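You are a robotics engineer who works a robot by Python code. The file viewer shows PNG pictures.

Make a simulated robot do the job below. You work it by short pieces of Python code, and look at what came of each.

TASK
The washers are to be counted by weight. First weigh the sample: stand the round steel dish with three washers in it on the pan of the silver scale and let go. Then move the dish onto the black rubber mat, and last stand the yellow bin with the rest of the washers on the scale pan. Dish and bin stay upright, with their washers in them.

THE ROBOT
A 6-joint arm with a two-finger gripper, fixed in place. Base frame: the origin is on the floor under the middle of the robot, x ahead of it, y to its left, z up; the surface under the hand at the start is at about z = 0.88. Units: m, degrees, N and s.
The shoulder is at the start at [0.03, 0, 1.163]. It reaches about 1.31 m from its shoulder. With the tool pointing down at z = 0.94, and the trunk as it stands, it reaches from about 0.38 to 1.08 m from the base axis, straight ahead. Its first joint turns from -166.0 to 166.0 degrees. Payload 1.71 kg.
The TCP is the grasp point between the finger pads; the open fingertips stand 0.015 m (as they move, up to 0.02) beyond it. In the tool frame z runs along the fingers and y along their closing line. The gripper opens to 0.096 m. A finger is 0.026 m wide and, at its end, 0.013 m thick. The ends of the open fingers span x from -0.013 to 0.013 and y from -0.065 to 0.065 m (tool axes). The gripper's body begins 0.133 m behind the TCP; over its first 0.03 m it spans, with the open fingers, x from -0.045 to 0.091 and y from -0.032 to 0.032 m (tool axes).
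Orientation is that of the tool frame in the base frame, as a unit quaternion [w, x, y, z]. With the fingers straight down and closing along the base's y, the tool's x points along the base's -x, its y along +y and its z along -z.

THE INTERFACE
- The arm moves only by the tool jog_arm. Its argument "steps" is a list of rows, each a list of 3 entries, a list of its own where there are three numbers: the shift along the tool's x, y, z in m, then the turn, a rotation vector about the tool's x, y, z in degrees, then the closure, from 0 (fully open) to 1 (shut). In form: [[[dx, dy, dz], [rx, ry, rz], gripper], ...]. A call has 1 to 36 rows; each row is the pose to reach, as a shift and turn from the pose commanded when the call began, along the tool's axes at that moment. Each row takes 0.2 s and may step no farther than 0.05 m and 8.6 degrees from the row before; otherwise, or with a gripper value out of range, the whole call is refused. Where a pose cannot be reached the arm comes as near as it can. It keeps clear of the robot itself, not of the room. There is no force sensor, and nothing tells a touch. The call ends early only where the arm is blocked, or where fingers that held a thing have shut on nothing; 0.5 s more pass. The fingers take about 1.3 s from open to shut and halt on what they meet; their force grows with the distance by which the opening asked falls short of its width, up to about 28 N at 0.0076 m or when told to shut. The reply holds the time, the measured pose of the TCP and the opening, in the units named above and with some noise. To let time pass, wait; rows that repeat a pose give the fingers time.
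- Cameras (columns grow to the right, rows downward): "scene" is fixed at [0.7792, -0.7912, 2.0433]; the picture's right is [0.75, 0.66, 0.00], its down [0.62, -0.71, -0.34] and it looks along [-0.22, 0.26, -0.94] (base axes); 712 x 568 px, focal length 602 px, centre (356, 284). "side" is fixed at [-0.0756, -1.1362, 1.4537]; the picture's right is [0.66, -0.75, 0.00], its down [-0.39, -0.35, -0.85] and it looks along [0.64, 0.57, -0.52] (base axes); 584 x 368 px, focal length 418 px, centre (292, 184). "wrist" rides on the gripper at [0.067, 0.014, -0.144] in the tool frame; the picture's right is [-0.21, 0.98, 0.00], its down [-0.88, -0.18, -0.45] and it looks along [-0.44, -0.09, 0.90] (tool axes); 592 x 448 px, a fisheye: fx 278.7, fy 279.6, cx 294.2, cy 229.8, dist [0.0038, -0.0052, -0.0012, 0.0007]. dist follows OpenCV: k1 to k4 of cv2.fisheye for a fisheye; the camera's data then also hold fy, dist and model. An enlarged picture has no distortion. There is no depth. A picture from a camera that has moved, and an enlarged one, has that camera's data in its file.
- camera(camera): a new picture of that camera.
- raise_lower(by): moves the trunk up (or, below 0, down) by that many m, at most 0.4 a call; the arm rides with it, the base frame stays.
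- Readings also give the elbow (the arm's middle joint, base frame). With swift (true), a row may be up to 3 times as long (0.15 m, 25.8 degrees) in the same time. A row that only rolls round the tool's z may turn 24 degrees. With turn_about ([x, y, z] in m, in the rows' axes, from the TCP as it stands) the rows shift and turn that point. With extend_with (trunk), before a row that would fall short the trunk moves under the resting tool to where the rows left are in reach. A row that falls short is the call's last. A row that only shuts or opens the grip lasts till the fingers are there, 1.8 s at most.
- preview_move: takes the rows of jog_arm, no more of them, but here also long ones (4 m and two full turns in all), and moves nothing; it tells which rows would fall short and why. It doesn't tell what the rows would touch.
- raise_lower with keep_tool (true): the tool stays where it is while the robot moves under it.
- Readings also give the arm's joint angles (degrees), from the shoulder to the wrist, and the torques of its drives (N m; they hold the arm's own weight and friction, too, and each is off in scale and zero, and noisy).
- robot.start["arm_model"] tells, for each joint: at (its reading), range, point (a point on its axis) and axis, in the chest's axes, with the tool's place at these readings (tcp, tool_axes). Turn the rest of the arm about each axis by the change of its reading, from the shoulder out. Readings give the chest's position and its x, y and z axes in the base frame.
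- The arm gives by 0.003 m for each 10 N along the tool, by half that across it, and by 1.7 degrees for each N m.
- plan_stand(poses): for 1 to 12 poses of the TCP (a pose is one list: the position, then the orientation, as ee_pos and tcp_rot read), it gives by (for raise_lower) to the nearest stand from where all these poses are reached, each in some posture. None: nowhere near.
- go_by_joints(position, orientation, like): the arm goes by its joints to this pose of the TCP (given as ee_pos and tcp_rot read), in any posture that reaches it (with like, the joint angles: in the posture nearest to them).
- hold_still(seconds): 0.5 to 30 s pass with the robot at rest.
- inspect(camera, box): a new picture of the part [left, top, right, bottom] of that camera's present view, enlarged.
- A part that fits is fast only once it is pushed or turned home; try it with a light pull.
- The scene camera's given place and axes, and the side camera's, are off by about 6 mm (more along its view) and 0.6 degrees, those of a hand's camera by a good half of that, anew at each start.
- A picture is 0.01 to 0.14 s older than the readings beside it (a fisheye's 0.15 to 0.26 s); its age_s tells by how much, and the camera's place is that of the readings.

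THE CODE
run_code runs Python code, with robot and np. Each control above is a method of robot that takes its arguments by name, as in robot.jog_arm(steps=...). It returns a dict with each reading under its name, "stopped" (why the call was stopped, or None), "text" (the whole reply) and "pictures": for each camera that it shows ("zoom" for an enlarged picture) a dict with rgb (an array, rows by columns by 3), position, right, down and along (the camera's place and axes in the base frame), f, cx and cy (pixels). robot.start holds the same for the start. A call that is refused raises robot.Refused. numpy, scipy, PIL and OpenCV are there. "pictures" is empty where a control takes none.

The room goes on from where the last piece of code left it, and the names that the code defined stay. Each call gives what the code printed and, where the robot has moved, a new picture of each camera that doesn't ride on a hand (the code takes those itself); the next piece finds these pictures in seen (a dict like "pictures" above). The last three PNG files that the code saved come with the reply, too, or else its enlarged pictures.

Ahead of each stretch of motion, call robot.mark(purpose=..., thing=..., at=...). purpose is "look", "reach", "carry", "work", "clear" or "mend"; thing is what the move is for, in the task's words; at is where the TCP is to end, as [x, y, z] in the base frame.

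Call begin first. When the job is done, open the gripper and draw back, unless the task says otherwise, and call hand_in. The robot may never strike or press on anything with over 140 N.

Request:
begin()

```text
The code runs in /workdir/runs/start0.
time_s: 0.0
ee_pos: [0.5028, -0.2343, 1.1693]
tcp_rot: [-0.001, 0.0, 1.0, 0.0]
grip_width: 0.096
joint angles: [27.4, 1.3, 0.0, 120.4, 0.3, 89.2, -27.4]
joint torques: [-1.0, -10.04, -0.81, -17.61, 0.09, 0.0, 0.0]
elbow: [0.041, -0.0034, 1.6618]
trunk travel left (down, up): [-0.33, 0.06]
chest position: [0.0185, -0.0007, 1.1613]
chest axes: [[0.9999, -0.0004, -0.0156], [0.0004, 1.0, 0.0], [0.0156, 0.0, 0.9999]]
at 0 s; pictures: scene, side
```

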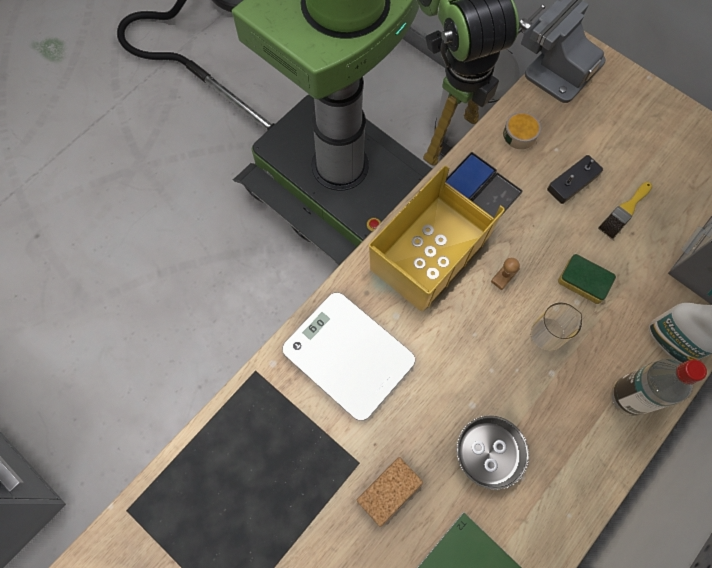

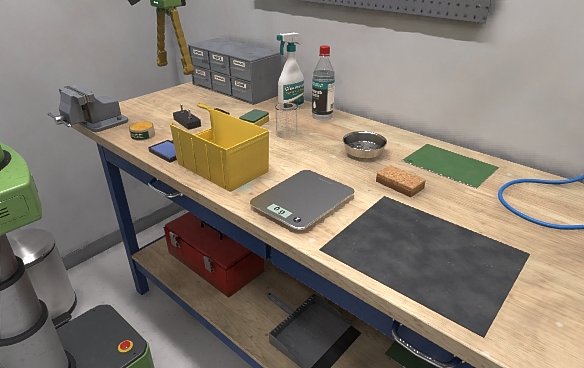

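```python
print(robot.start.keys())
print(robot.start['arm_model'])
for k,p in robot.start['pictures'].items():
    print(k,{a:b for a,b in p.items() if a!='rgb'})
from PIL import Image
Z={}
def zoom(cam,box,name):
    r=robot.inspect(camera=cam,box=box)
    p=r['pictures']['zoom']; Z[name]=p
    Image.fromarray(p['rgb']).save(name+'.png')
    print(name,p['rgb'].shape,{a:b for a,b in p.items() if a!='rgb'})
    return p
zoom('scene',[355,155,525,325],'bin_sc')
zoom('scene',[440,400,545,505],'dish_sc')
zoom('side',[160,90,290,200],'bin_si')
```

```text
dict_keys(['stopped', 'text', 'time_s', 'ee_pos', 'tcp_rot', 'grip_width', 'joint angles', 'joint torques', 'elbow', 'trunk travel left (down, up)', 'chest position', 'chest axes', 'pictures', 'arm_model'])
{'at': [27.4, 1.33, 0.0, 120.39, 0.34, 89.24, -27.37], 'range': [[-164.0, 164.0], [-52.0, 84.0], [0.0, 0.0], [28.0, 167.0], [-164.0, 164.0], [-115.0, 115.0], [-172.0, 172.0]], 'point': [[0.0146, 0.0, -0.1774], [0.0118, 0.0, 0.0006], [0.0126, -0.0016, 0.1504], [0.0143, -0.0053, 0.4998], [0.3708, -0.1882, 0.2722], [0.4596, -0.2343, 0.2736], [0.4615, -0.2343, 0.2086]], 'axis': [[0.0156, 0.0, -0.9999], [0.0, 0.0, 0.0], [0.0, 0.0, 0.0], [0.0, 0.0, 0.0], [0.8877, -0.4602, 0.0139], [0.46, 0.8878, 0.0132], [0.0301, -0.0008, -0.9996]], 'slides': [False, False, False, False, False, False, False], 'tcp': [0.4672, -0.2345, 0.0217], 'tool_axes': [[-0.9996, 0.0006, -0.0301], [0.0006, 1.0, -0.0008], [0.0301, -0.0008, -0.9996]]}
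scene {'position': array([ 0.7792, -0.7912,  2.0433]), 'right': array([0.7548, 0.6559, 0.    ]), 'down': array([ 0.6167, -0.7097, -0.3406]), 'along': array([-0.2234,  0.2571, -0.9402]), 'f': 602.3, 'cx': 356.0, 'cy': 284.0, 'age_s': 0.021}
wrist {'position': array([ 0.4365, -0.221 ,  1.3133]), 'right': array([ 0.2079,  0.9781, -0.0024]), 'down': array([ 0.8769, -0.1853,  0.4436]), 'along': array([ 0.4335, -0.0944, -0.8962]), 'f': 278.7, 'cx': 294.2, 'cy': 229.8, 'fy': 279.6, 'dist': array([ 0.0038, -0.0052, -0.0012,  0.0007]), 'model': 'fisheye', 'age_s': 0.186}
side {'position': array([-0.0756, -1.1362,  1.4537]), 'right': array([ 0.6632, -0.7484,  0.    ]), 'down': array([-0.3902, -0.3458, -0.8533]), 'along': array([ 0.6386,  0.5659, -0.5214]), 'f': 417.6, 'cx': 292.0, 'cy': 184.0, 'age_s': 0.037}
bin_sc (568, 712, 3) {'position': array([ 0.7792, -0.7912,  2.0433]), 'right': array([0.7548, 0.6559, 0.    ]), 'down': array([ 0.6167, -0.7097, -0.3406]), 'along': array([-0.2234,  0.2571, -0.9402]), 'f': 2012.5, 'cx': 75.3, 'cy': 431.0, 'age_s': 0.021}
dish_sc (568, 712, 3) {'position': array([ 0.7792, -0.7912,  2.0433]), 'right': array([0.7548, 0.6559, 0.    ]), 'down': array([ 0.6167, -0.7097, -0.3406]), 'along': array([-0.2234,  0.2571, -0.9402]), 'f': 3258.3, 'cx': -382.4, 'cy': -627.5, 'age_s': 0.021}
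bin_si (368, 584, 3) {'position': array([-0.0756, -1.1362,  1.4537]), 'right': array([ 0.6632, -0.7484,  0.    ]), 'down': array([-0.3902, -0.3458, -0.8533]), 'along': array([ 0.6386,  0.5659, -0.5214]), 'f': 1397.1, 'cx': 516.1, 'cy': 314.5, 'age_s': 0.037}
at 0 s; pictures: bin_sc.png, dish_sc.png, bin_si.png
```

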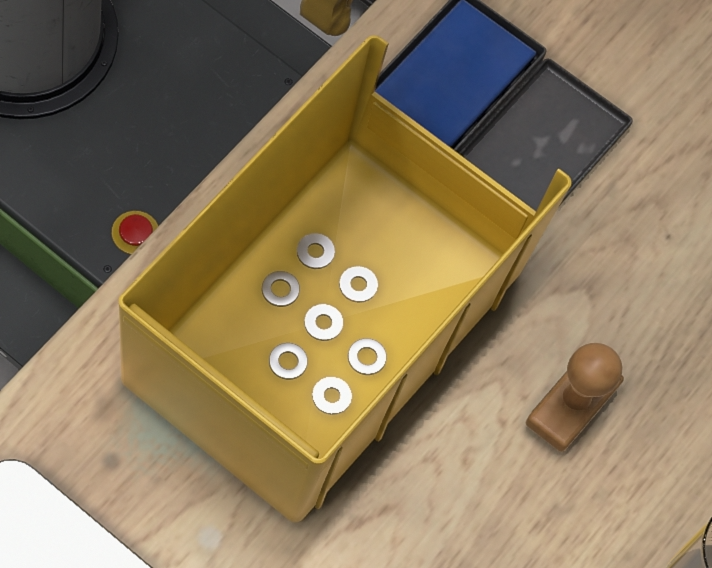

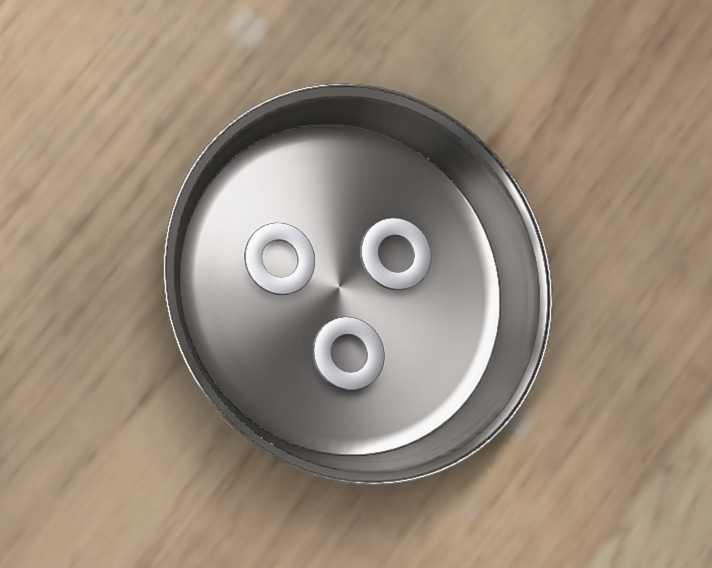

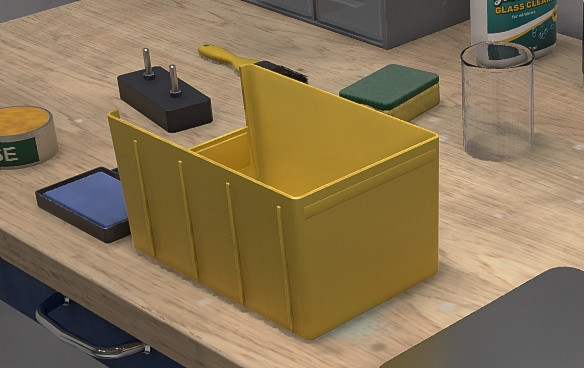

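```python
zoom('side',[330,120,400,170],'dish_si')
zoom('scene',[270,280,430,430],'scale_sc')
zoom('side',[240,160,365,240],'scale_si')
```

```text
dish_si (368, 584, 3) {'position': array([-0.0756, -1.1362,  1.4537]), 'right': array([ 0.6632, -0.7484,  0.    ]), 'down': array([-0.3902, -0.3458, -0.8533]), 'along': array([ 0.6386,  0.5659, -0.5214]), 'f': 3073.6, 'cx': -245.3, 'cy': 471.0, 'age_s': 0.037}
scale_sc (568, 712, 3) {'position': array([ 0.7792, -0.7912,  2.0433]), 'right': array([0.7548, 0.6559, 0.    ]), 'down': array([ 0.6167, -0.7097, -0.3406]), 'along': array([-0.2234,  0.2571, -0.9402]), 'f': 2280.8, 'cx': 378.7, 'cy': 15.1, 'age_s': 0.021}
scale_si (368, 584, 3) {'position': array([-0.0756, -1.1362,  1.4537]), 'right': array([ 0.6632, -0.7484,  0.    ]), 'down': array([-0.3902, -0.3458, -0.8533]), 'along': array([ 0.6386,  0.5659, -0.5214]), 'f': 1921.0, 'cx': 243.7, 'cy': 110.4, 'age_s': 0.037}
at 0 s; pictures: dish_si.png, scale_sc.png, scale_si.png
```

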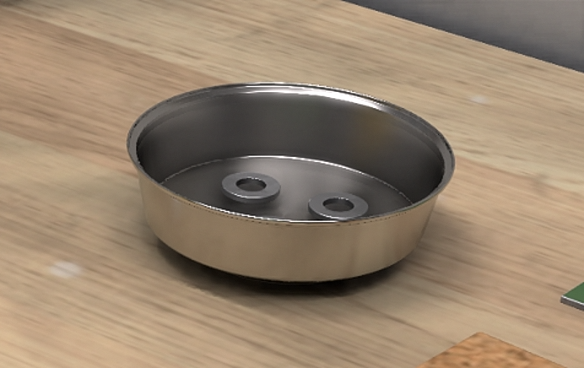

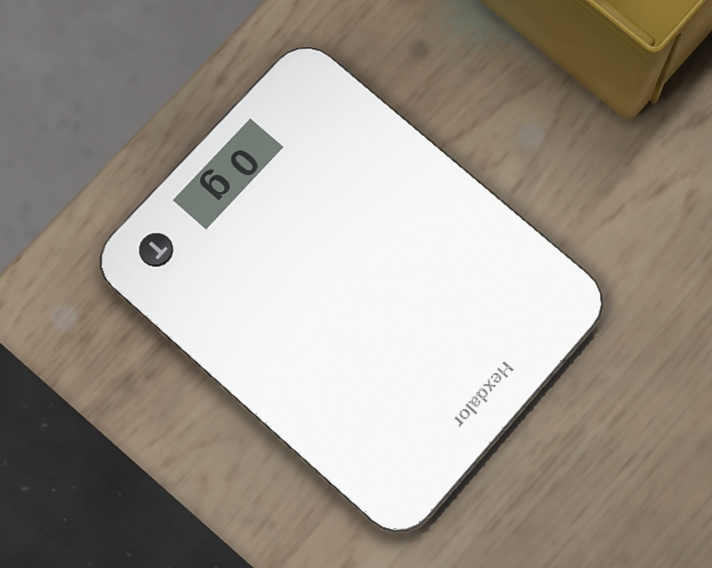

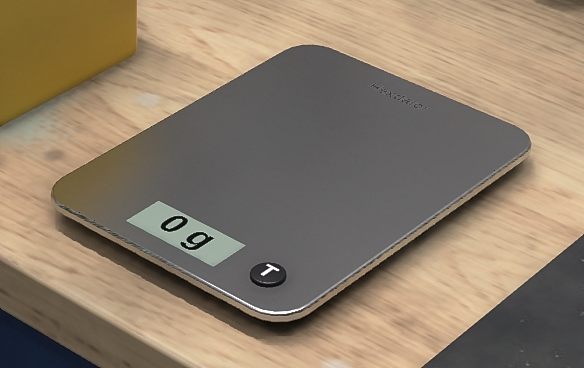

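```python
w0=robot.start['pictures']['wrist']
Image.fromarray(w0['rgb']).resize((1184,896),Image.LANCZOS).save('w0.png')
zoom('side',[130,0,230,90],'hand_si')
zoom('scene',[400,0,560,180],'hand_sc')
```

```text
hand_si (368, 584, 3) {'position': array([-0.0756, -1.1362,  1.4537]), 'right': array([ 0.6632, -0.7484,  0.    ]), 'down': array([-0.3902, -0.3458, -0.8533]), 'along': array([ 0.6386,  0.5659, -0.5214]), 'f': 1707.5, 'cx': 750.0, 'cy': 752.4, 'age_s': 0.037}
hand_sc (568, 712, 3) {'position': array([ 0.7792, -0.7912,  2.0433]), 'right': array([0.7548, 0.6559, 0.    ]), 'down': array([ 0.6167, -0.7097, -0.3406]), 'along': array([-0.2234,  0.2571, -0.9402]), 'f': 1900.7, 'cx': -35.3, 'cy': 896.2, 'age_s': 0.021}
at 0 s; pictures: w0.png, hand_si.png, hand_sc.png
```

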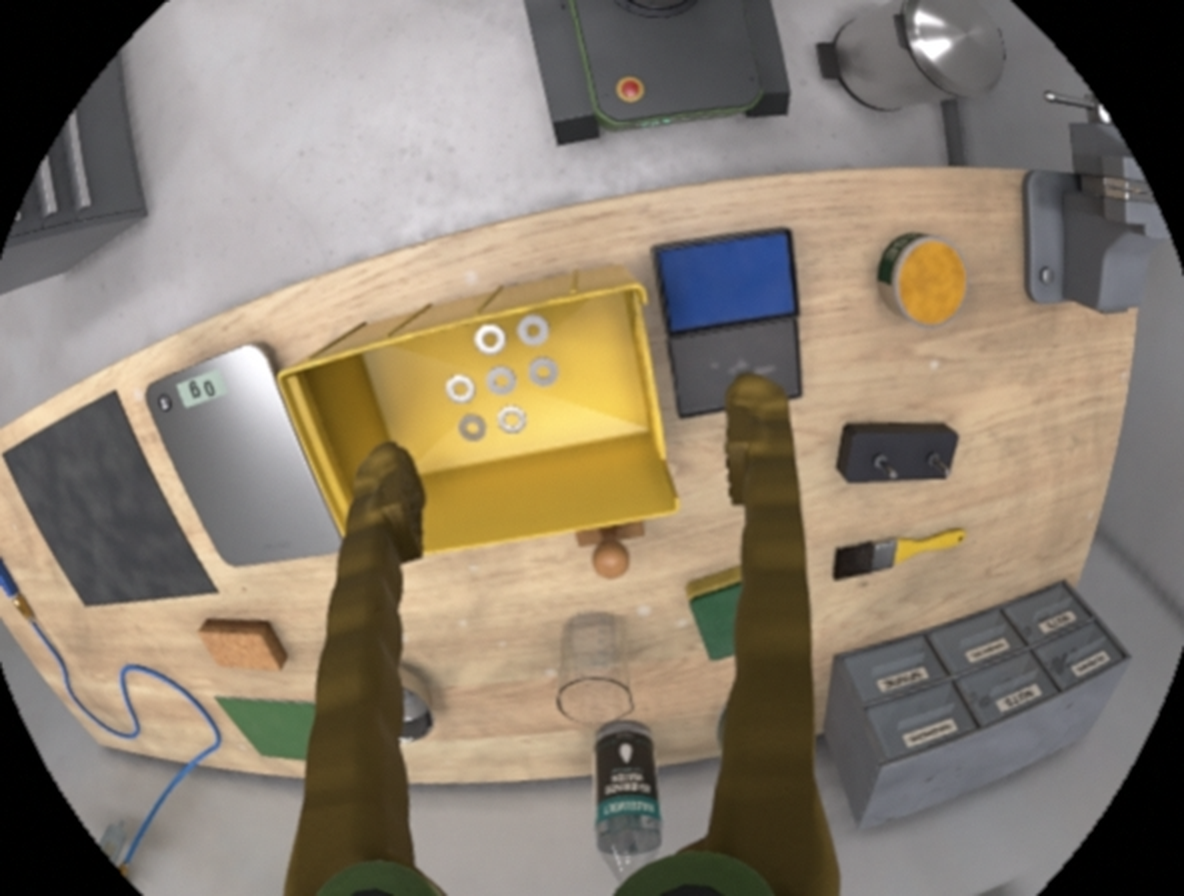

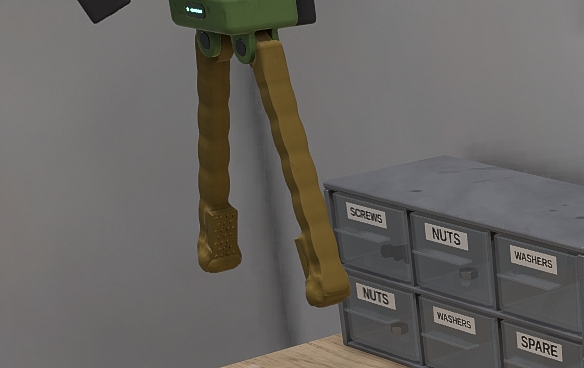

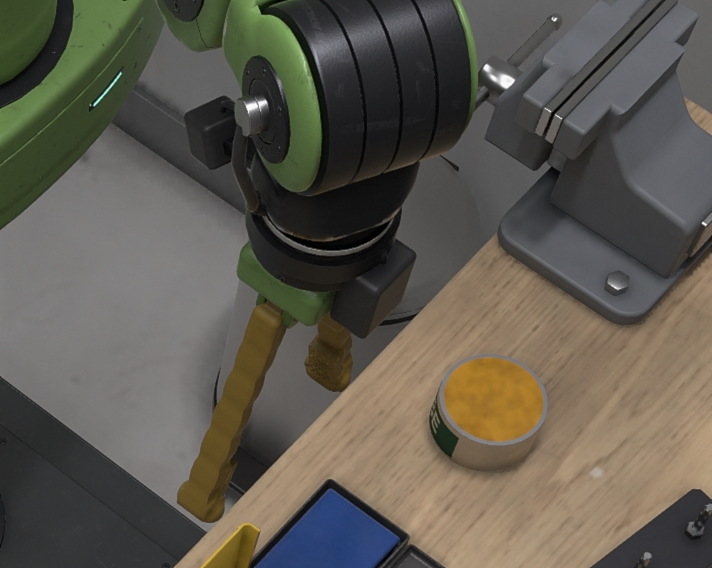

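```python
import cv2
from scipy.spatial.transform import Rotation as R
from scipy.optimize import least_squares
np.set_printoptions(precision=4,suppress=True)
def ray(p,u,v):
    if p.get('model')=='fisheye':
        K=np.array([[p['f'],0,p['cx']],[0,p['fy'],p['cy']],[0,0,1.]])
        x,y=cv2.fisheye.undistortPoints(np.array([[[u,v]]],float),K,np.array(p['dist'],float))[0,0]
    else:
        x=(u-p['cx'])/p['f']; y=(v-p['cy'])/p['f']
    d=np.array(p['right'])*x+np.array(p['down'])*y+np.array(p['along'])
    return np.array(p['position']),d/np.linalg.norm(d)
def proj(p,X):
    d=np.atleast_2d(X)-np.array(p['position'])
    c=np.stack([d@p['right'],d@p['down'],d@p['along']],1)
    if p.get('model')=='fisheye':
        r=np.hypot(c[:,0],c[:,1]); th=np.arctan2(r,c[:,2]); k=p['dist']
        td=th*(1+k[0]*th**2+k[1]*th**4+k[2]*th**6+k[3]*th**8)
        return np.stack([p['cx']+p['f']*td*c[:,0]/r,p['cy']+p['fy']*td*c[:,1]/r],1)
    return np.stack([p['cx']+p['f']*c[:,0]/c[:,2],p['cy']+p['f']*c[:,1]/c[:,2]],1)
def onz(p,u,v,z):
    o,d=ray(p,u,v); return o+d*(z-o[2])/d[2]
def tri(*obs):
    A=np.zeros((3,3));b=np.zeros(3);rs=[]
    for p,u,v in obs:
        o,d=ray(p,u,v);M=np.eye(3)-np.outer(d,d);A+=M;b+=M@o;rs.append((o,M))
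    X=np.linalg.solve(A,b)
    return X,np.array([np.linalg.norm(M@(X-o)) for o,M in rs])
sc=robot.start['pictures']['scene'];si=robot.start['pictures']['side']
F={
'bin top -x -y':[(Z['bin_sc'],121,299),(Z['bin_si'],296,199),(w0,279/2,372/2)],
'bin top +x -y':[(Z['bin_sc'],323,463),(Z['bin_si'],439,135)],
'bin top -x +y':[(Z['bin_sc'],374,38),(Z['bin_si'],109,113),(w0,642/2,285/2)],
'bin top +x +y':[(Z['bin_sc'],569,178),(Z['bin_si'],249,65),(w0,677/2,509/2)],
'bin bot -x -y':[(Z['bin_sc'],123,383),(Z['bin_si'],307,340)],
'bin bot +x -y':[(Z['bin_sc'],299,521),(Z['bin_si'],438,272)],
'T':[(Z['scale_sc'],156,249),(Z['scale_si'],268,272),(w0,164/2,402/2)],
'disp1':[(Z['scale_sc'],250,119),(Z['scale_si'],126,220),(w0,219/2,368/2)],
'disp2':[(Z['scale_sc'],283,147),(Z['scale_si'],155,201),(w0,228/2,393/2)],
'disp3':[(Z['scale_sc'],206,228),(Z['scale_si'],245,245),(w0,185/2,406/2)],
'disp4':[(Z['scale_sc'],173,200),(Z['scale_si'],215,266),(w0,177/2,380/2)],
'mat1':[(sc,256,371),(si,320,250),(w0,116/2,393/2)],
'mat2':[(sc,359,463),(si,384,196),(w0,217/2,593/2)],
'mat3':[(sc,127,511),(si,484,337),(w0,3/2,454/2)],
'washerA':[(Z['dish_sc'],396,254),(Z['dish_si'],251,185)],
'washerB':[(Z['dish_sc'],349,353),(Z['dish_si'],338,204)],
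}
for k,v in F.items(): print(k,*tri(*v))
```

```text
bin top -x -y [ 0.4901 -0.4306  1.0045] [0.0095 0.0038 0.0076]
bin top +x -y [ 0.6427 -0.426   1.0003] [0.0057 0.0057]
bin top -x +y [ 0.4933 -0.1996  1.0004] [0.0091 0.0064 0.0059]
bin top +x +y [ 0.6383 -0.2003  1.0007] [0.0065 0.0069 0.0044]
bin bot -x -y [ 0.4986 -0.4223  0.8759] [0.0073 0.0073]
bin bot +x -y [ 0.6395 -0.4224  0.8768] [0.0053 0.0053]
T [ 0.4958 -0.6501  0.9034] [0.0097 0.0035 0.0081]
disp1 [ 0.4847 -0.5658  0.9007] [0.0098 0.0042 0.0076]
disp2 [ 0.5081 -0.5656  0.9008] [0.0098 0.0055 0.007 ]
disp3 [ 0.5072 -0.6252  0.9016] [0.0098 0.0035 0.0082]
disp4 [ 0.4832 -0.625   0.9003] [0.0105 0.0026 0.0099]
mat1 [ 0.4665 -0.7383  0.8852] [0.0085 0.0037 0.007 ]
mat2 [ 0.73   -0.7353  0.8876] [0.0089 0.0058 0.0072]
mat3 [ 0.4696 -1.0729  0.8866] [0.0085 0.0015 0.0082]
washerA [ 0.9142 -0.5391  0.895 ] [0.006 0.006]
washerB [ 0.9215 -0.576   0.8959] [0.0058 0.0058]
at 0 s; pictures: none, as the robot has not moved
```

```python
zoom('wrist',[60,160,190,295],'scale_w0')
zoom('wrist',[130,115,350,290],'bin_w0')
zoom('wrist',[320,80,560,300],'misc_w0')
```

```text
scale_w0 (592, 592, 3) {'position': array([ 0.4365, -0.221 ,  1.3133]), 'right': array([ 0.2079,  0.9781, -0.0024]), 'down': array([ 0.8769, -0.1853,  0.4436]), 'along': array([ 0.4335, -0.0944, -0.8962]), 'f': 778.5, 'cx': 897.1, 'cy': 305.1, 'age_s': 0.186}
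bin_w0 (592, 592, 3) {'position': array([ 0.4365, -0.221 ,  1.3133]), 'right': array([ 0.2079,  0.9781, -0.0024]), 'down': array([ 0.8769, -0.1853,  0.4436]), 'along': array([ 0.4335, -0.0944, -0.8962]), 'f': 635.2, 'cx': 455.0, 'cy': 375.5, 'age_s': 0.186}
misc_w0 (592, 592, 3) {'position': array([ 0.4365, -0.221 ,  1.3133]), 'right': array([ 0.2079,  0.9781, -0.0024]), 'down': array([ 0.8769, -0.1853,  0.4436]), 'along': array([ 0.4335, -0.0944, -0.8962]), 'f': 367.6, 'cx': -34.5, 'cy': 400.8, 'age_s': 0.186}
at 0 s; pictures: scale_w0.png, bin_w0.png, misc_w0.png
```

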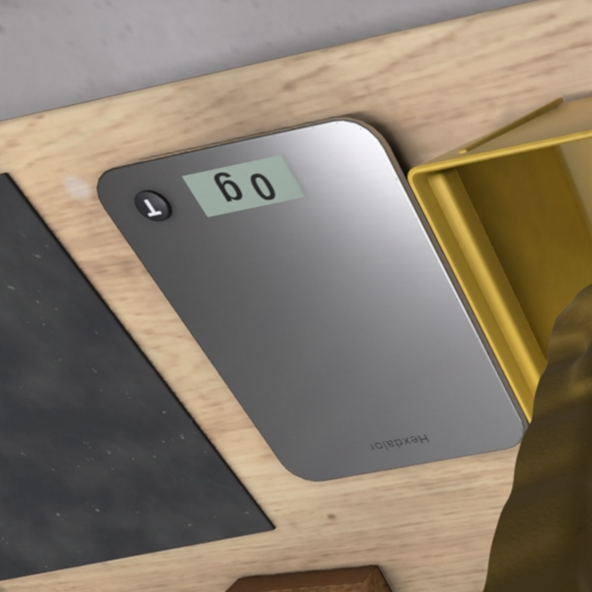

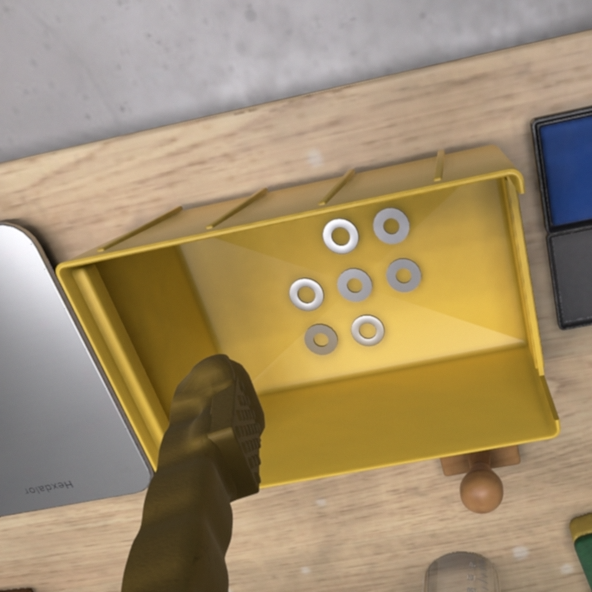

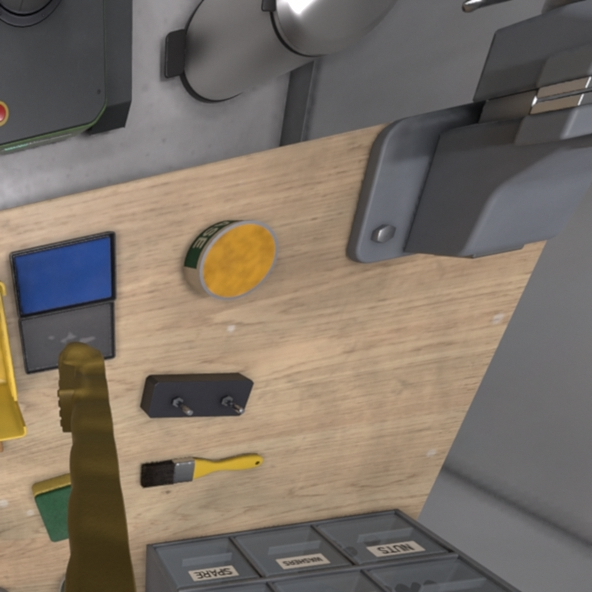

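```python
def camname(p):
    pos=np.array(p['position'])
    if np.allclose(pos,sc['position'],atol=1e-3): return 'scene'
    if np.allclose(pos,si['position'],atol=1e-3): return 'side'
    return 'wrist'
CORR={k:np.zeros(6) for k in ['scene','side','wrist']}
def cor(p,C=None):
    C=C or CORR; c=C[camname(p)]
    A=np.stack([p['right'],p['down'],p['along']],1)
    q=dict(p); q['position']=np.array(p['position'])+A@c[:3]
    A2=A@R.from_rotvec(c[3:]).as_matrix()
    q['right'],q['down'],q['along']=A2.T
    return q
F={
'binA':[(Z['bin_sc'],122,299),(Z['bin_si'],296,198),(Z['bin_w0'],58,267),(Z['scale_w0'],410,171)],
'binB':[(Z['bin_sc'],323,462),(Z['bin_si'],438,135)],
'binC':[(Z['bin_sc'],374,38),(Z['bin_si'],109,113),(Z['bin_w0'],518,172)],
'binD':[(Z['bin_sc'],569,178),(Z['bin_si'],249,65),(Z['bin_w0'],557,435)],
'T':[(Z['scale_sc'],156,249),(Z['scale_si'],268,271),(Z['scale_w0'],152,206)],
'disp1':[(Z['scale_sc'],250,119),(Z['scale_si'],126,220),(Z['scale_w0'],283,154)],
'disp2':[(Z['scale_sc'],283,147),(Z['scale_si'],155,201),(Z['scale_w0'],305,197)],
'disp3':[(Z['scale_sc'],206,228),(Z['scale_si'],245,245),(Z['scale_w0'],208,217)],
'disp4':[(Z['scale_sc'],173,200),(Z['scale_si'],215,266),(Z['scale_w0'],182,175)],
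'mat1':[(sc,256,371),(si,320,250),(Z['scale_w0'],6,173)],
'mat2':[(sc,359,463),(si,384,196),(Z['scale_w0'],274,528)],
'mat3':[(sc,127,511),(si,484,337),(w0,3/2,454/2)],
'spot1':[(Z['scale_sc'],65,318),(Z['scale_si'],335,364),(Z['scale_w0'],78,187)],
'spot2':[(Z['scale_sc'],532,138),(Z['scale_si'],148,101)],
'spot3':[(Z['dish_sc'],246,27),(Z['dish_si'],64,270)],
'spot4':[(Z['hand_sc'],597,473),(Z['misc_w0'],231,328)],
'bolt':[(Z['hand_sc'],617,282),(Z['misc_w0'],384,233)],
'tin':[(Z['hand_sc'],492,399),(Z['misc_w0'],238,259),(si,141,126)],
'wA':[(Z['dish_sc'],396,254),(Z['dish_si'],251,184)],
'wB':[(Z['dish_sc'],349,353),(Z['dish_si'],338,204)],
'w1':[(Z['bin_sc'],323,321),(Z['bin_w0'],354,285)],
'w2':[(Z['bin_sc'],316,250),(Z['bin_w0'],391,226)],
'w3':[(Z['bin_sc'],332,395),(Z['bin_w0'],321,339)],
'knob':[(Z['bin_sc'],595,369),(Z['bin_w0'],482,491)],
'brush':[(sc,647.5,186),(Z['misc_w0'],258,461),(Z['bin_si'],206,47)],
}
LEVEL=[['spot1','spot2','spot3','spot4'],['mat1','mat2','mat3'],['disp1','disp2','disp3','disp4'],['binA','binB','binC','binD']]
def BA(F,extra=None,verbose=True):
    names=list(F)
    X0=np.array([tri(*[(cor(p),u,v) for p,u,v in F[n]])[0] for n in names])
    def unpack(x): return {k:x[6*i:6*i+6] for i,k in enumerate(['scene','side','wrist'])},dict(zip(names,x[18:].reshape(-1,3)))
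    def res(x):
        C,X=unpack(x);r=[]
        cache={}
        for n in names:
            for p,u,v in F[n]:
                if id(p) not in cache: cache[id(p)]=cor(p,C)
                s=max(1.0,p['f']/1500)*(2 if n.startswith('spot') else 1)
                if camname(p)=='wrist': s=max(s,p['f']/500)
                r+=list((proj(cache[id(p)],X[n])[0]-[u,v])/s)
        for k in C:
            m=0.6 if k=='wrist' else 1
            r+=list(C[k]/(m*np.array([.004,.004,.007,.007,.007,.007])))
        for g in LEVEL:
            z=np.array([X[n][2] for n in g if n in X]); r+=list((z-z.mean())/0.0007)
        if extra: r+=extra(C,X)
        return np.array(r)
    s=least_squares(res,np.r_[np.concatenate([CORR[k] for k in ['scene','side','wrist']]),X0.ravel()],x_scale=0.005,loss='soft_l1',f_scale=2)
    C,X=unpack(s.x)
    sd=np.sqrt(np.diag(np.linalg.inv(s.jac.T@s.jac)))[18:].reshape(-1,3)
    if verbose:
        print('cost',s.cost)
        for k in C: print(k,C[k][:3],np.degrees(C[k][3:]))
        for i,n in enumerate(names): print(n,X[n],sd[i],[round(float(np.linalg.norm(proj(cor(p,C),X[n])[0]-[u,v])),1) for p,u,v in F[n]])
    return C,X
C,X=BA(F)
```

```text
cost 15.243339849762904
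scene [-0.0011 -0.0024 -0.0011] [ 0.3344 -0.3859 -0.1541]
side [-0.0016  0.0005 -0.0023] [0.0259 0.2297 0.2139]
wrist [-0.0002  0.0012  0.0033] [-0.045   0.2256 -0.1147]
binA [ 0.4879 -0.4308  1.008 ] [0.0027 0.0024 0.0036] [1.6, 0.7, 0.2, 1.1]
binB [ 0.634  -0.431   1.0076] [0.0029 0.0025 0.0037] [0.5, 0.5]
binC [ 0.4898 -0.203   1.0078] [0.0028 0.0026 0.0037] [1.7, 0.5, 0.7]
binD [ 0.6328 -0.2039  1.0081] [0.0031 0.0027 0.0037] [1.5, 1.0, 1.7]
T [ 0.4935 -0.6498  0.9052] [0.0029 0.0028 0.0039] [0.4, 0.5, 0.7]
disp1 [ 0.482  -0.5657  0.9029] [0.0028 0.0026 0.0039] [0.7, 0.2, 0.6]
disp2 [ 0.505  -0.5656  0.903 ] [0.0029 0.0027 0.0039] [1.2, 2.4, 2.2]
disp3 [ 0.5051 -0.6249  0.9031] [0.0029 0.0027 0.0039] [0.9, 0.3, 0.9]
disp4 [ 0.4818 -0.6254  0.903 ] [0.0029 0.0027 0.0039] [0.9, 1.1, 1.2]
mat1 [ 0.4619 -0.7382  0.8858] [0.003  0.0031 0.0041] [0.6, 0.5, 0.4]
mat2 [ 0.7276 -0.7341  0.8859] [0.0035 0.0033 0.0041] [0.4, 0.5, 0.2]
mat3 [ 0.4674 -1.0737  0.8858] [0.0035 0.0043 0.0041] [0.2, 0.2, 0.3]
spot1 [ 0.4778 -0.7047  0.8853] [0.003  0.003  0.0041] [1.4, 2.6, 1.1]
spot2 [ 0.5965 -0.4716  0.8849] [0.0032 0.003  0.0042] [1.7, 2.0]
spot3 [ 0.8196 -0.5122  0.885 ] [0.0038 0.0032 0.0042] [0.3, 0.5]
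spot4 [0.6163 0.061  0.8851] [0.0037 0.0044 0.0042] [0.3, 0.3]
bolt [0.5381 0.1892 0.9037] [0.0035 0.0057 0.0059] [0.8, 0.5]
tin [0.531  0.0392 0.9168] [0.0033 0.0042 0.0051] [0.4, 0.5, 0.6]
wA [ 0.9039 -0.5435  0.9018] [0.0039 0.0031 0.0045] [0.0, 0.0]
wB [ 0.9113 -0.58    0.9019] [0.0039 0.0031 0.0045] [0.2, 0.2]
w1 [ 0.56   -0.3181  0.8915] [0.003  0.0027 0.0043] [0.4, 0.4]
w2 [ 0.526  -0.2831  0.8914] [0.003  0.0027 0.0044] [0.2, 0.2]
w3 [ 0.5948 -0.3526  0.89  ] [0.0031 0.0027 0.0043] [0.1, 0.1]
knob [ 0.7097 -0.2588  0.9448] [0.0033 0.0028 0.0041] [0.1, 0.2]
brush [0.8164 0.1122 0.8931] [0.0046 0.0049 0.0052] [1.2, 0.8, 0.5]
at 0 s; pictures: none, as the robot has not moved
```

```python
CORR.update(C)
rim_sc=[(165,265),(175,205),(205,150),(250,108),(340,84),(420,100),(480,140),(530,210),(551,300),(535,375),(490,440),(440,471),(375,484),(300,470),(240,432),(190,365)]
rim_si=[(127,143),(150,108),(200,90),(280,83),(360,94),(420,119),(455,165),(430,199),(380,217),(310,224),(230,216),(160,189)]
def fitcirc(obs,x0):
    def res(x):
        r=[]
        for p,pts in obs:
            for u,v in pts:
                P=onz(cor(p),u,v,x[2]); r.append(np.hypot(P[0]-x[0],P[1]-x[1])-x[3])
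        return np.array(r)
    s=least_squares(res,x0); return s.x,np.abs(s.fun).max()
print(fitcirc([(Z['dish_sc'],rim_sc),(Z['dish_si'],rim_si)],[.9,-.56,.92,.065]))
print('dish floor centre',onz(cor(Z['dish_sc']),339,288,0.897), 'floor edge',[onz(cor(Z['dish_sc']),u,v,0.897) for u,v in [(499,300),(181,280),(320,125),(360,455)]])
for u,v in [(280,258),(396,254),(349,353),(431,254)]: print('washer',onz(cor(Z['dish_sc']),u,v,0.9018))
print('scale')
for u,v in [(283,57),(200,143),(110,237),(110,283),(240,403),(372,521),(425,521),(510,426),(596,322),(594,279),(460,166),(328,56)]: print(onz(cor(Z['scale_sc']),u,v,0.903))
print('mat4',onz(cor(si),529,253,0.8858))
print('bin bottom',[onz(cor(Z['bin_si']),u,v,0.885) for u,v in [(307,340),(438,272),(135,250)]],[onz(cor(Z['bin_sc']),u,v,0.885) for u,v in [(123,383),(299,521)]],onz(cor(Z['bin_w0']),497,145,0.885))
print('bin floor',[onz(cor(Z['bin_sc']),u,v,0.888) for u,v in [(352,141)]],[onz(cor(Z['bin_w0']),u,v,0.888) for u,v in [(526,346)]])
print('cork',[onz(cor(sc),u,v,0.915) for u,v in [(400,459),(422,483),(381,526),(358,501)]])
print('glass',tri((cor(sc),563,321),(cor(si),286,106)))
print('bottle cap',tri((cor(sc),695,371),(cor(si),325,47)))
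```

```text
(array([ 0.8965, -0.5638,  0.9258,  0.0643]), np.float64(0.0014453369528300147))
dish floor centre [ 0.8965 -0.5642  0.897 ] floor edge [array([ 0.9397, -0.5316,  0.897 ]), array([ 0.8546, -0.5975,  0.897 ]), array([ 0.8588, -0.5249,  0.897 ]), array([ 0.9343, -0.6028,  0.897 ])]
washer [ 0.8751 -0.5705  0.9018]
washer [ 0.9039 -0.5435  0.9018]
washer [ 0.9113 -0.5799  0.9018]
washer [ 0.9128 -0.5357  0.9018]
scale
[ 0.472  -0.5291  0.903 ]
[ 0.4713 -0.5931  0.903 ]
[ 0.4707 -0.6608  0.903 ]
[ 0.4875 -0.6783  0.903 ]
[ 0.5792 -0.6799  0.903 ]
[ 0.6676 -0.6801  0.903 ]
[ 0.6873 -0.6628  0.903 ]
[ 0.6886 -0.5994  0.903 ]
[ 0.6874 -0.5302  0.903 ]
[ 0.6725 -0.5136  0.903 ]
[ 0.5818 -0.513   0.903 ]
[ 0.4896 -0.513   0.903 ]
mat4 [ 0.7376 -1.0681  0.8858]
bin bottom [array([ 0.4903, -0.4259,  0.885 ]), array([ 0.631 , -0.4283,  0.885 ]), array([ 0.4893, -0.2089,  0.885 ])] [array([ 0.4915, -0.4297,  0.885 ]), array([ 0.6301, -0.4276,  0.885 ])] [ 0.4914 -0.2054  0.885 ]
bin floor [array([ 0.4938, -0.2058,  0.888 ])] [array([ 0.6314, -0.2091,  0.888 ])]
cork [array([ 0.7796, -0.6821,  0.915 ]), array([ 0.8354, -0.6879,  0.915 ]), array([ 0.8266, -0.7902,  0.915 ]), array([ 0.7695, -0.7858,  0.915 ])]
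glass (array([ 0.8474, -0.3013,  0.9798]), array([0.0017, 0.0017]))
bottle cap (array([ 1.036 , -0.3027,  1.1276]), array([0.001, 0.001]))
at 0 s; pictures: none, as the robot has not moved
```

```python
fl_sc=[(499,300),(320,125),(360,455),(430,160),(480,225),(470,395),(420,440),(270,430),(240,145),(181,280)]
fl_si=[(165,180),(190,167),(220,160),(285,156),(350,168),(385,184),(410,202)]
print('floor',fitcirc([(Z['dish_sc'],fl_sc),(Z['dish_si'],fl_si)],[.9,-.56,.9,.055]))
def overlay(p,curves,name,s=2):
    im=cv2.resize(p['rgb'],None,fx=s,fy=s,interpolation=cv2.INTER_CUBIC).copy()
    for P,col in curves:
        for u,v in proj(cor(p),P): cv2.circle(im,(int(round(u*s)),int(round(v*s))),1,col,-1)
    Image.fromarray(im).save(name+'.png')
def circ(cx,cy,z,r,n=90):
    t=np.linspace(0,2*np.pi,n);return np.stack([cx+r*np.cos(t),cy+r*np.sin(t),z+0*t],1)
overlay(Z['dish_si'],[(circ(.8965,-.5638,.9258,.0643),(255,0,0)),(circ(.8965,-.5638,.897,.054),(0,255,0)),(circ(.8965,-.5638,.894,.056),(0,255,255)),(circ(.8965,-.5638,.885,.043),(255,0,255))],'ov')
for u,v in [(137,141),(181,161),(228,184),(279,207)]:
    o,d=ray(cor(Z['bin_si']),u,v); print('rib top',o+d*(0.4865-o[0])/d[0])
zoom('side',[145,35,205,80],'fing_si')
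zoom('wrist',[160,170,420,330],'fing_w')
```

```text
floor (array([ 0.8961, -0.564 ,  0.8977,  0.0543]), np.float64(0.0017794047944397762))
rib top [ 0.4865 -0.2421  0.9963]
rib top [ 0.4865 -0.2985  0.9964]
rib top [ 0.4865 -0.355   0.995 ]
rib top [ 0.4865 -0.413   0.9952]
fing_si (368, 584, 3) {'position': array([-0.0756, -1.1362,  1.4537]), 'right': array([ 0.6632, -0.7484,  0.    ]), 'down': array([-0.3902, -0.3458, -0.8533]), 'along': array([ 0.6386,  0.5659, -0.5214]), 'f': 3415.1, 'cx': 1248.8, 'cy': 1218.5, 'age_s': 0.037}
fing_w (592, 592, 3) {'position': array([ 0.4365, -0.221 ,  1.3133]), 'right': array([ 0.2079,  0.9781, -0.0024]), 'down': array([ 0.8769, -0.1853,  0.4436]), 'along': array([ 0.4335, -0.0944, -0.8962]), 'f': 559.9, 'cx': 307.0, 'cy': 247.6, 'age_s': 0.186}
at 0 s; pictures: ov.png, fing_si.png, fing_w.png
```

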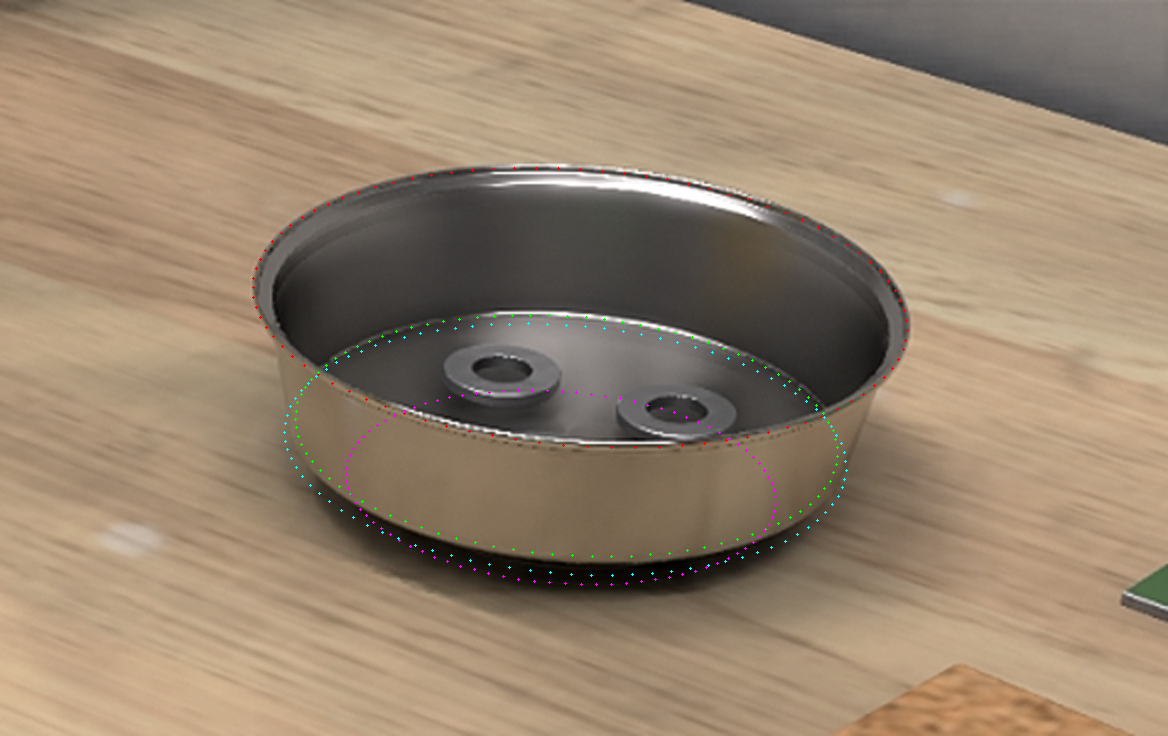

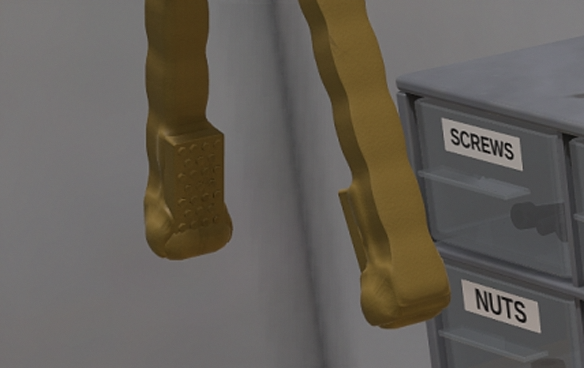

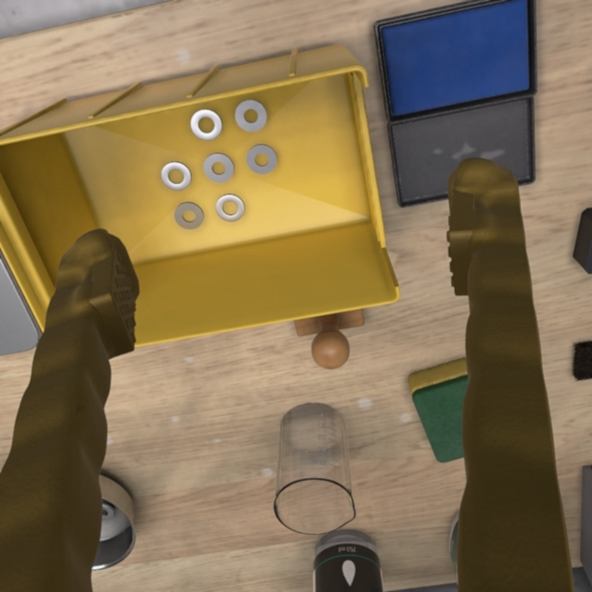

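```python
from scipy.spatial.transform import Slerp
def q2R(q): return R.from_quat([q[1],q[2],q[3],q[0]])
def R2q(r): q=r.as_quat(); return [q[3],q[0],q[1],q[2]]
R0=q2R([0,0,1,0])
def ori(ang,tilt=0):
    # tool y points to base angle ang; the hand leans that way by tilt
    a=np.radians(ang);t=np.radians(tilt);e=np.array([np.cos(a),np.sin(a),0]);up=np.array([0,0,1.])
    z=-up*np.cos(t)-e*np.sin(t); y=e*np.cos(t)-up*np.sin(t)
    return R.from_matrix(np.stack([np.cross(y,z),y,z],1))
S={'p':np.array(robot.start['ee_pos']),'R':R0,'g':0.0}
def bez(P,n=400):
    P=np.array(P,float);t=np.linspace(0,1,n)[:,None,None];Q=P[None]
    while Q.shape[1]>1: Q=Q[:,:-1]*(1-t)+Q[:,1:]*t
    return Q[:,0]
def rounded(P,rad):
    P=[np.array(p,float) for p in P];out=[];cur=P[0]
    for i in range(1,len(P)-1):
        a=P[i-1]-P[i];b=P[i+1]-P[i];la=np.linalg.norm(a);lb=np.linalg.norm(b)
        A=P[i]+a/la*min(rad,la*(0.75 if i==1 else .5));B=P[i]+b/lb*min(rad,lb*(0.75 if i==len(P)-2 else .5))
        out+=[bez([cur,A],50),bez([A,P[i],B],80)];cur=B
    out.append(bez([cur,P[-1]],50));return np.vstack(out)
def plan(path,R1=None,g1=None,n=15,rspan=(0,1),gspan=(0,1)):
    R1=S['R'] if R1 is None else R1; g1=S['g'] if g1 is None else g1
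    L=np.r_[0,np.cumsum(np.linalg.norm(np.diff(path,axis=0),axis=1))]
    t=np.arange(1,n+1)/n; s=0.5*(0.5-0.5*np.cos(np.pi*t))+0.5*(10*t**3-15*t**4+6*t**5)
    sl=Slerp([0,1],R.concatenate([S['R'],R1]));out=[]
    for k in s:
        p=np.array([np.interp(k*L[-1],L,path[:,j]) for j in range(3)])
        out.append((p,sl(np.clip((k-rspan[0])/(rspan[1]-rspan[0]),0,1)),S['g']+(g1-S['g'])*np.clip((k-gspan[0])/(gspan[1]-gspan[0]),0,1)))
    return out
def rows(poses):
    Ri=S['R'].inv()
    return [[Ri.apply(p-S['p']).tolist(),(Ri*r).as_rotvec(degrees=True).tolist(),float(g)] for p,r,g in poses]
def go(poses,**kw):
    r=robot.jog_arm(steps=rows(poses),**kw)
    p,Rr,g=poses[-1]; S.update(p=np.array(p),R=Rr,g=g)
    print(r['text']); print('stopped',r['stopped'],'err',np.array(r['ee_pos'])-p,(q2R(r['tcp_rot'])*Rr.inv()).as_rotvec(degrees=True),list(r['pictures']))
    return r
ANG=135
Rd=ori(ANG,15); e=np.array([np.cos(np.radians(ANG)),np.sin(np.radians(ANG)),0]); zd=Rd.apply([0,0,1])
Gd=np.array([.8963,-.564,.922])+e*0.0612
pre=Gd-zd*0.065
P1=plan(bez([S['p'],S['p']*0.5+0.5*(pre-zd*0.15),pre-zd*0.09,pre]),Rd,0.58,n=19,rspan=(0,.92),gspan=(0.2,.9))
print(Gd,pre)
print(robot.preview_move(steps=rows(P1+[(Gd,Rd,.58),(np.array([.557,-.553,.94]),Rd,.58),(np.array([.55,-.855,.923]),Rd,.58),(np.array([.489,-.327,1.06]),ori(180),.58),(np.array([.489,-.327,.99]),ori(180),.58),(np.array([.53,-.6,1.01]),ori(180),.58),(np.array([.53,-.6,1.15]),ori(180),.58)]))['text'])
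```

```text
[ 0.853  -0.5207  0.922 ] [ 0.8411 -0.5088  0.9848]
every row is in reach
at 0 s; pictures: scene, side
```

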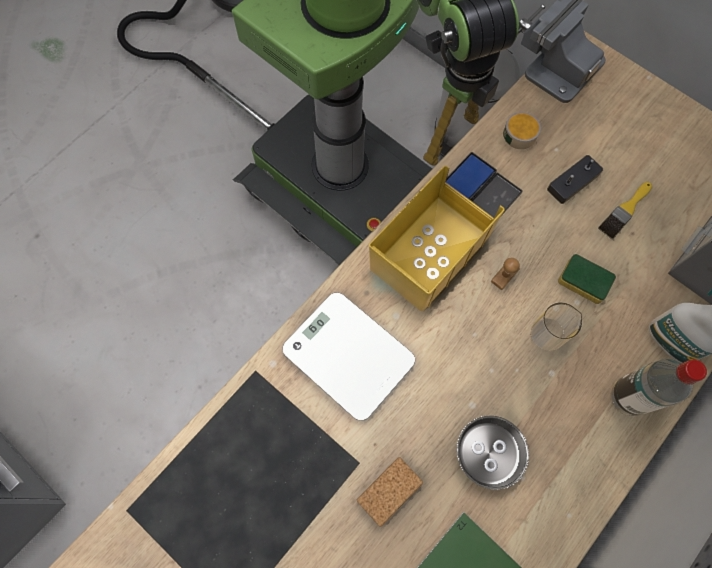

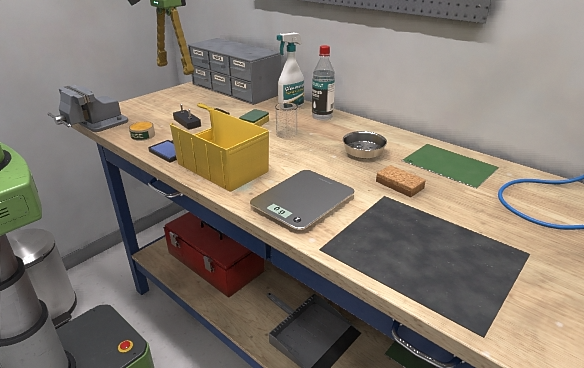

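```python
robot.mark(purpose='reach',thing='round steel dish',at=Gd.tolist())
r=go(P1)
w1=robot.camera(camera='wrist')['pictures']['wrist']
overlay(w1,[(circ(.8965,-.5638,.9258,.0643),(255,0,0)),(circ(.8965,-.5638,.897,.054),(0,255,0)),(np.array([Gd,r['ee_pos']]),(0,255,255))],'w1')
zoom('side',[300,70,420,170],'pre_si')
```

```text
time_s: 5.0
ee_pos: [0.8416, -0.5089, 0.9842]
tcp_rot: [0.047, -0.379, 0.916, -0.123]
grip_width: 0.04
joint angles: [31.7, 50.3, 0.0, 121.5, -3.4, 74.7, -76.1]
joint torques: [-0.7, -30.96, -0.76, -18.1, 0.0, -0.4, 0.03]
elbow: [0.3585, -0.2026, 1.4804]
joints allow a turn about the tool's z of: [240.0, -90.0]
trunk travel left (down, up): [-0.33, 0.06]
chest position: [0.0188, -0.0008, 1.1613]
chest axes: [[0.9999, -0.0003, -0.0159], [0.0003, 1.0, 0.0001], [0.0159, -0.0001, 0.9999]]
stopped None err [ 0.0005 -0.0001 -0.0006] [-0.3785  0.1994 -0.0986] []
pre_si (368, 584, 3) {'position': array([-0.0756, -1.1362,  1.4537]), 'right': array([ 0.6632, -0.7484,  0.    ]), 'down': array([-0.3902, -0.3458, -0.8533]), 'along': array([ 0.6386,  0.5659, -0.5214]), 'f': 1536.8, 'cx': 41.8, 'cy': 419.5, 'age_s': 0.028}
at 5 s; pictures: scene, side, w1.png, pre_si.png
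```

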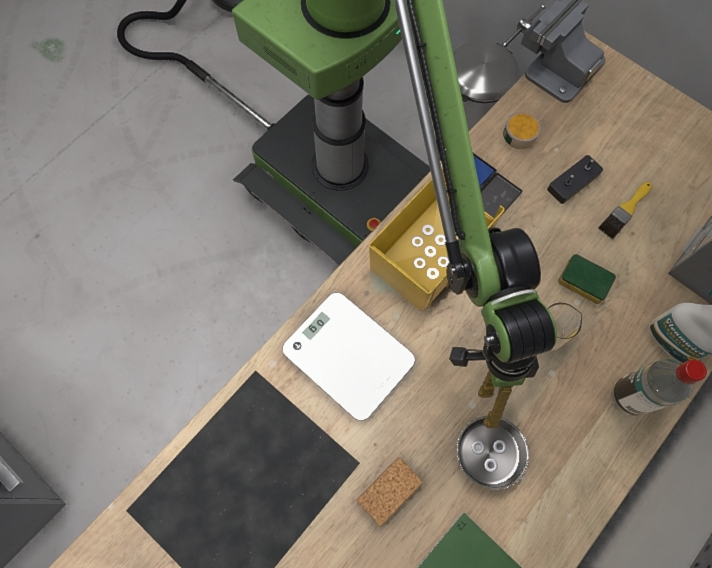

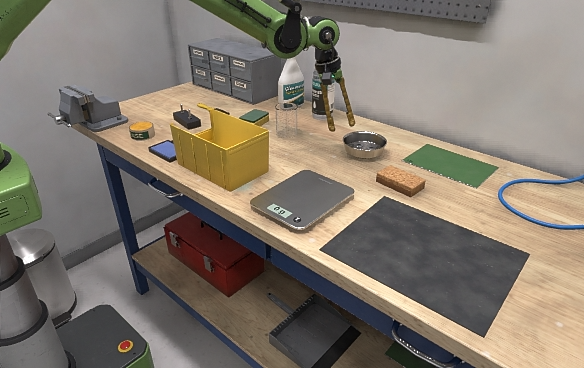

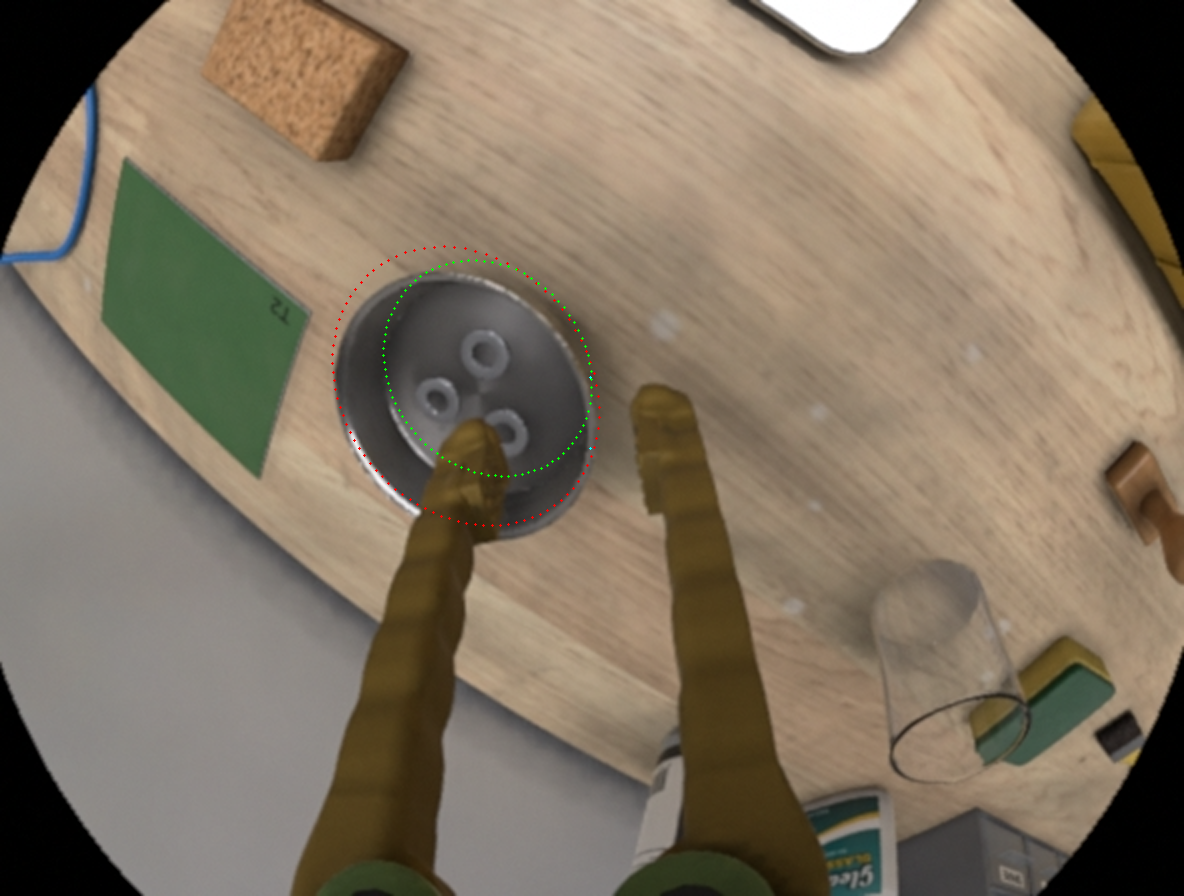

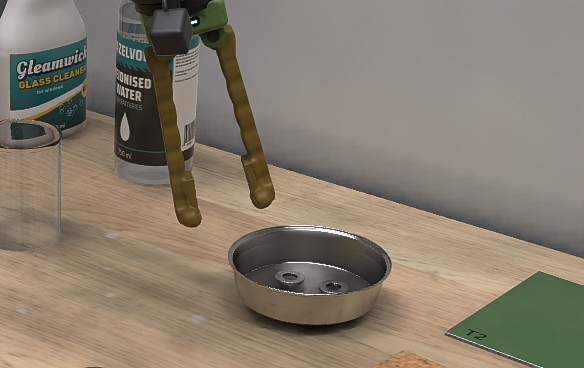

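```python
zoom('wrist',[150,110,350,285],'dish_w1')
zoom('wrist',[310,120,520,330],'spots_w1')
zoom('scene',[430,260,610,440],'spots_sc')
```

```text
dish_w1 (592, 592, 3) {'position': array([ 0.7584, -0.5205,  1.1202]), 'right': array([-0.5208,  0.8146, -0.2556]), 'down': array([0.6681, 0.5752, 0.4721]), 'along': array([ 0.5315,  0.0751, -0.8437]), 'f': 714.6, 'cx': 437.3, 'cy': 398.3, 'age_s': 0.21}
spots_w1 (592, 592, 3) {'position': array([ 0.7584, -0.5205,  1.1202]), 'right': array([-0.5208,  0.8146, -0.2556]), 'down': array([0.6681, 0.5752, 0.4721]), 'along': array([ 0.5315,  0.0751, -0.8437]), 'f': 548.5, 'cx': -31.4, 'cy': 310.9, 'age_s': 0.21}
spots_sc (568, 712, 3) {'position': array([ 0.7792, -0.7912,  2.0433]), 'right': array([0.7548, 0.6559, 0.    ]), 'down': array([ 0.6167, -0.7097, -0.3406]), 'along': array([-0.2234,  0.2571, -0.9402]), 'f': 1900.7, 'cx': -161.5, 'cy': 75.7, 'age_s': 0.045}
at 5 s; pictures: dish_w1.png, spots_w1.png, spots_sc.png
```

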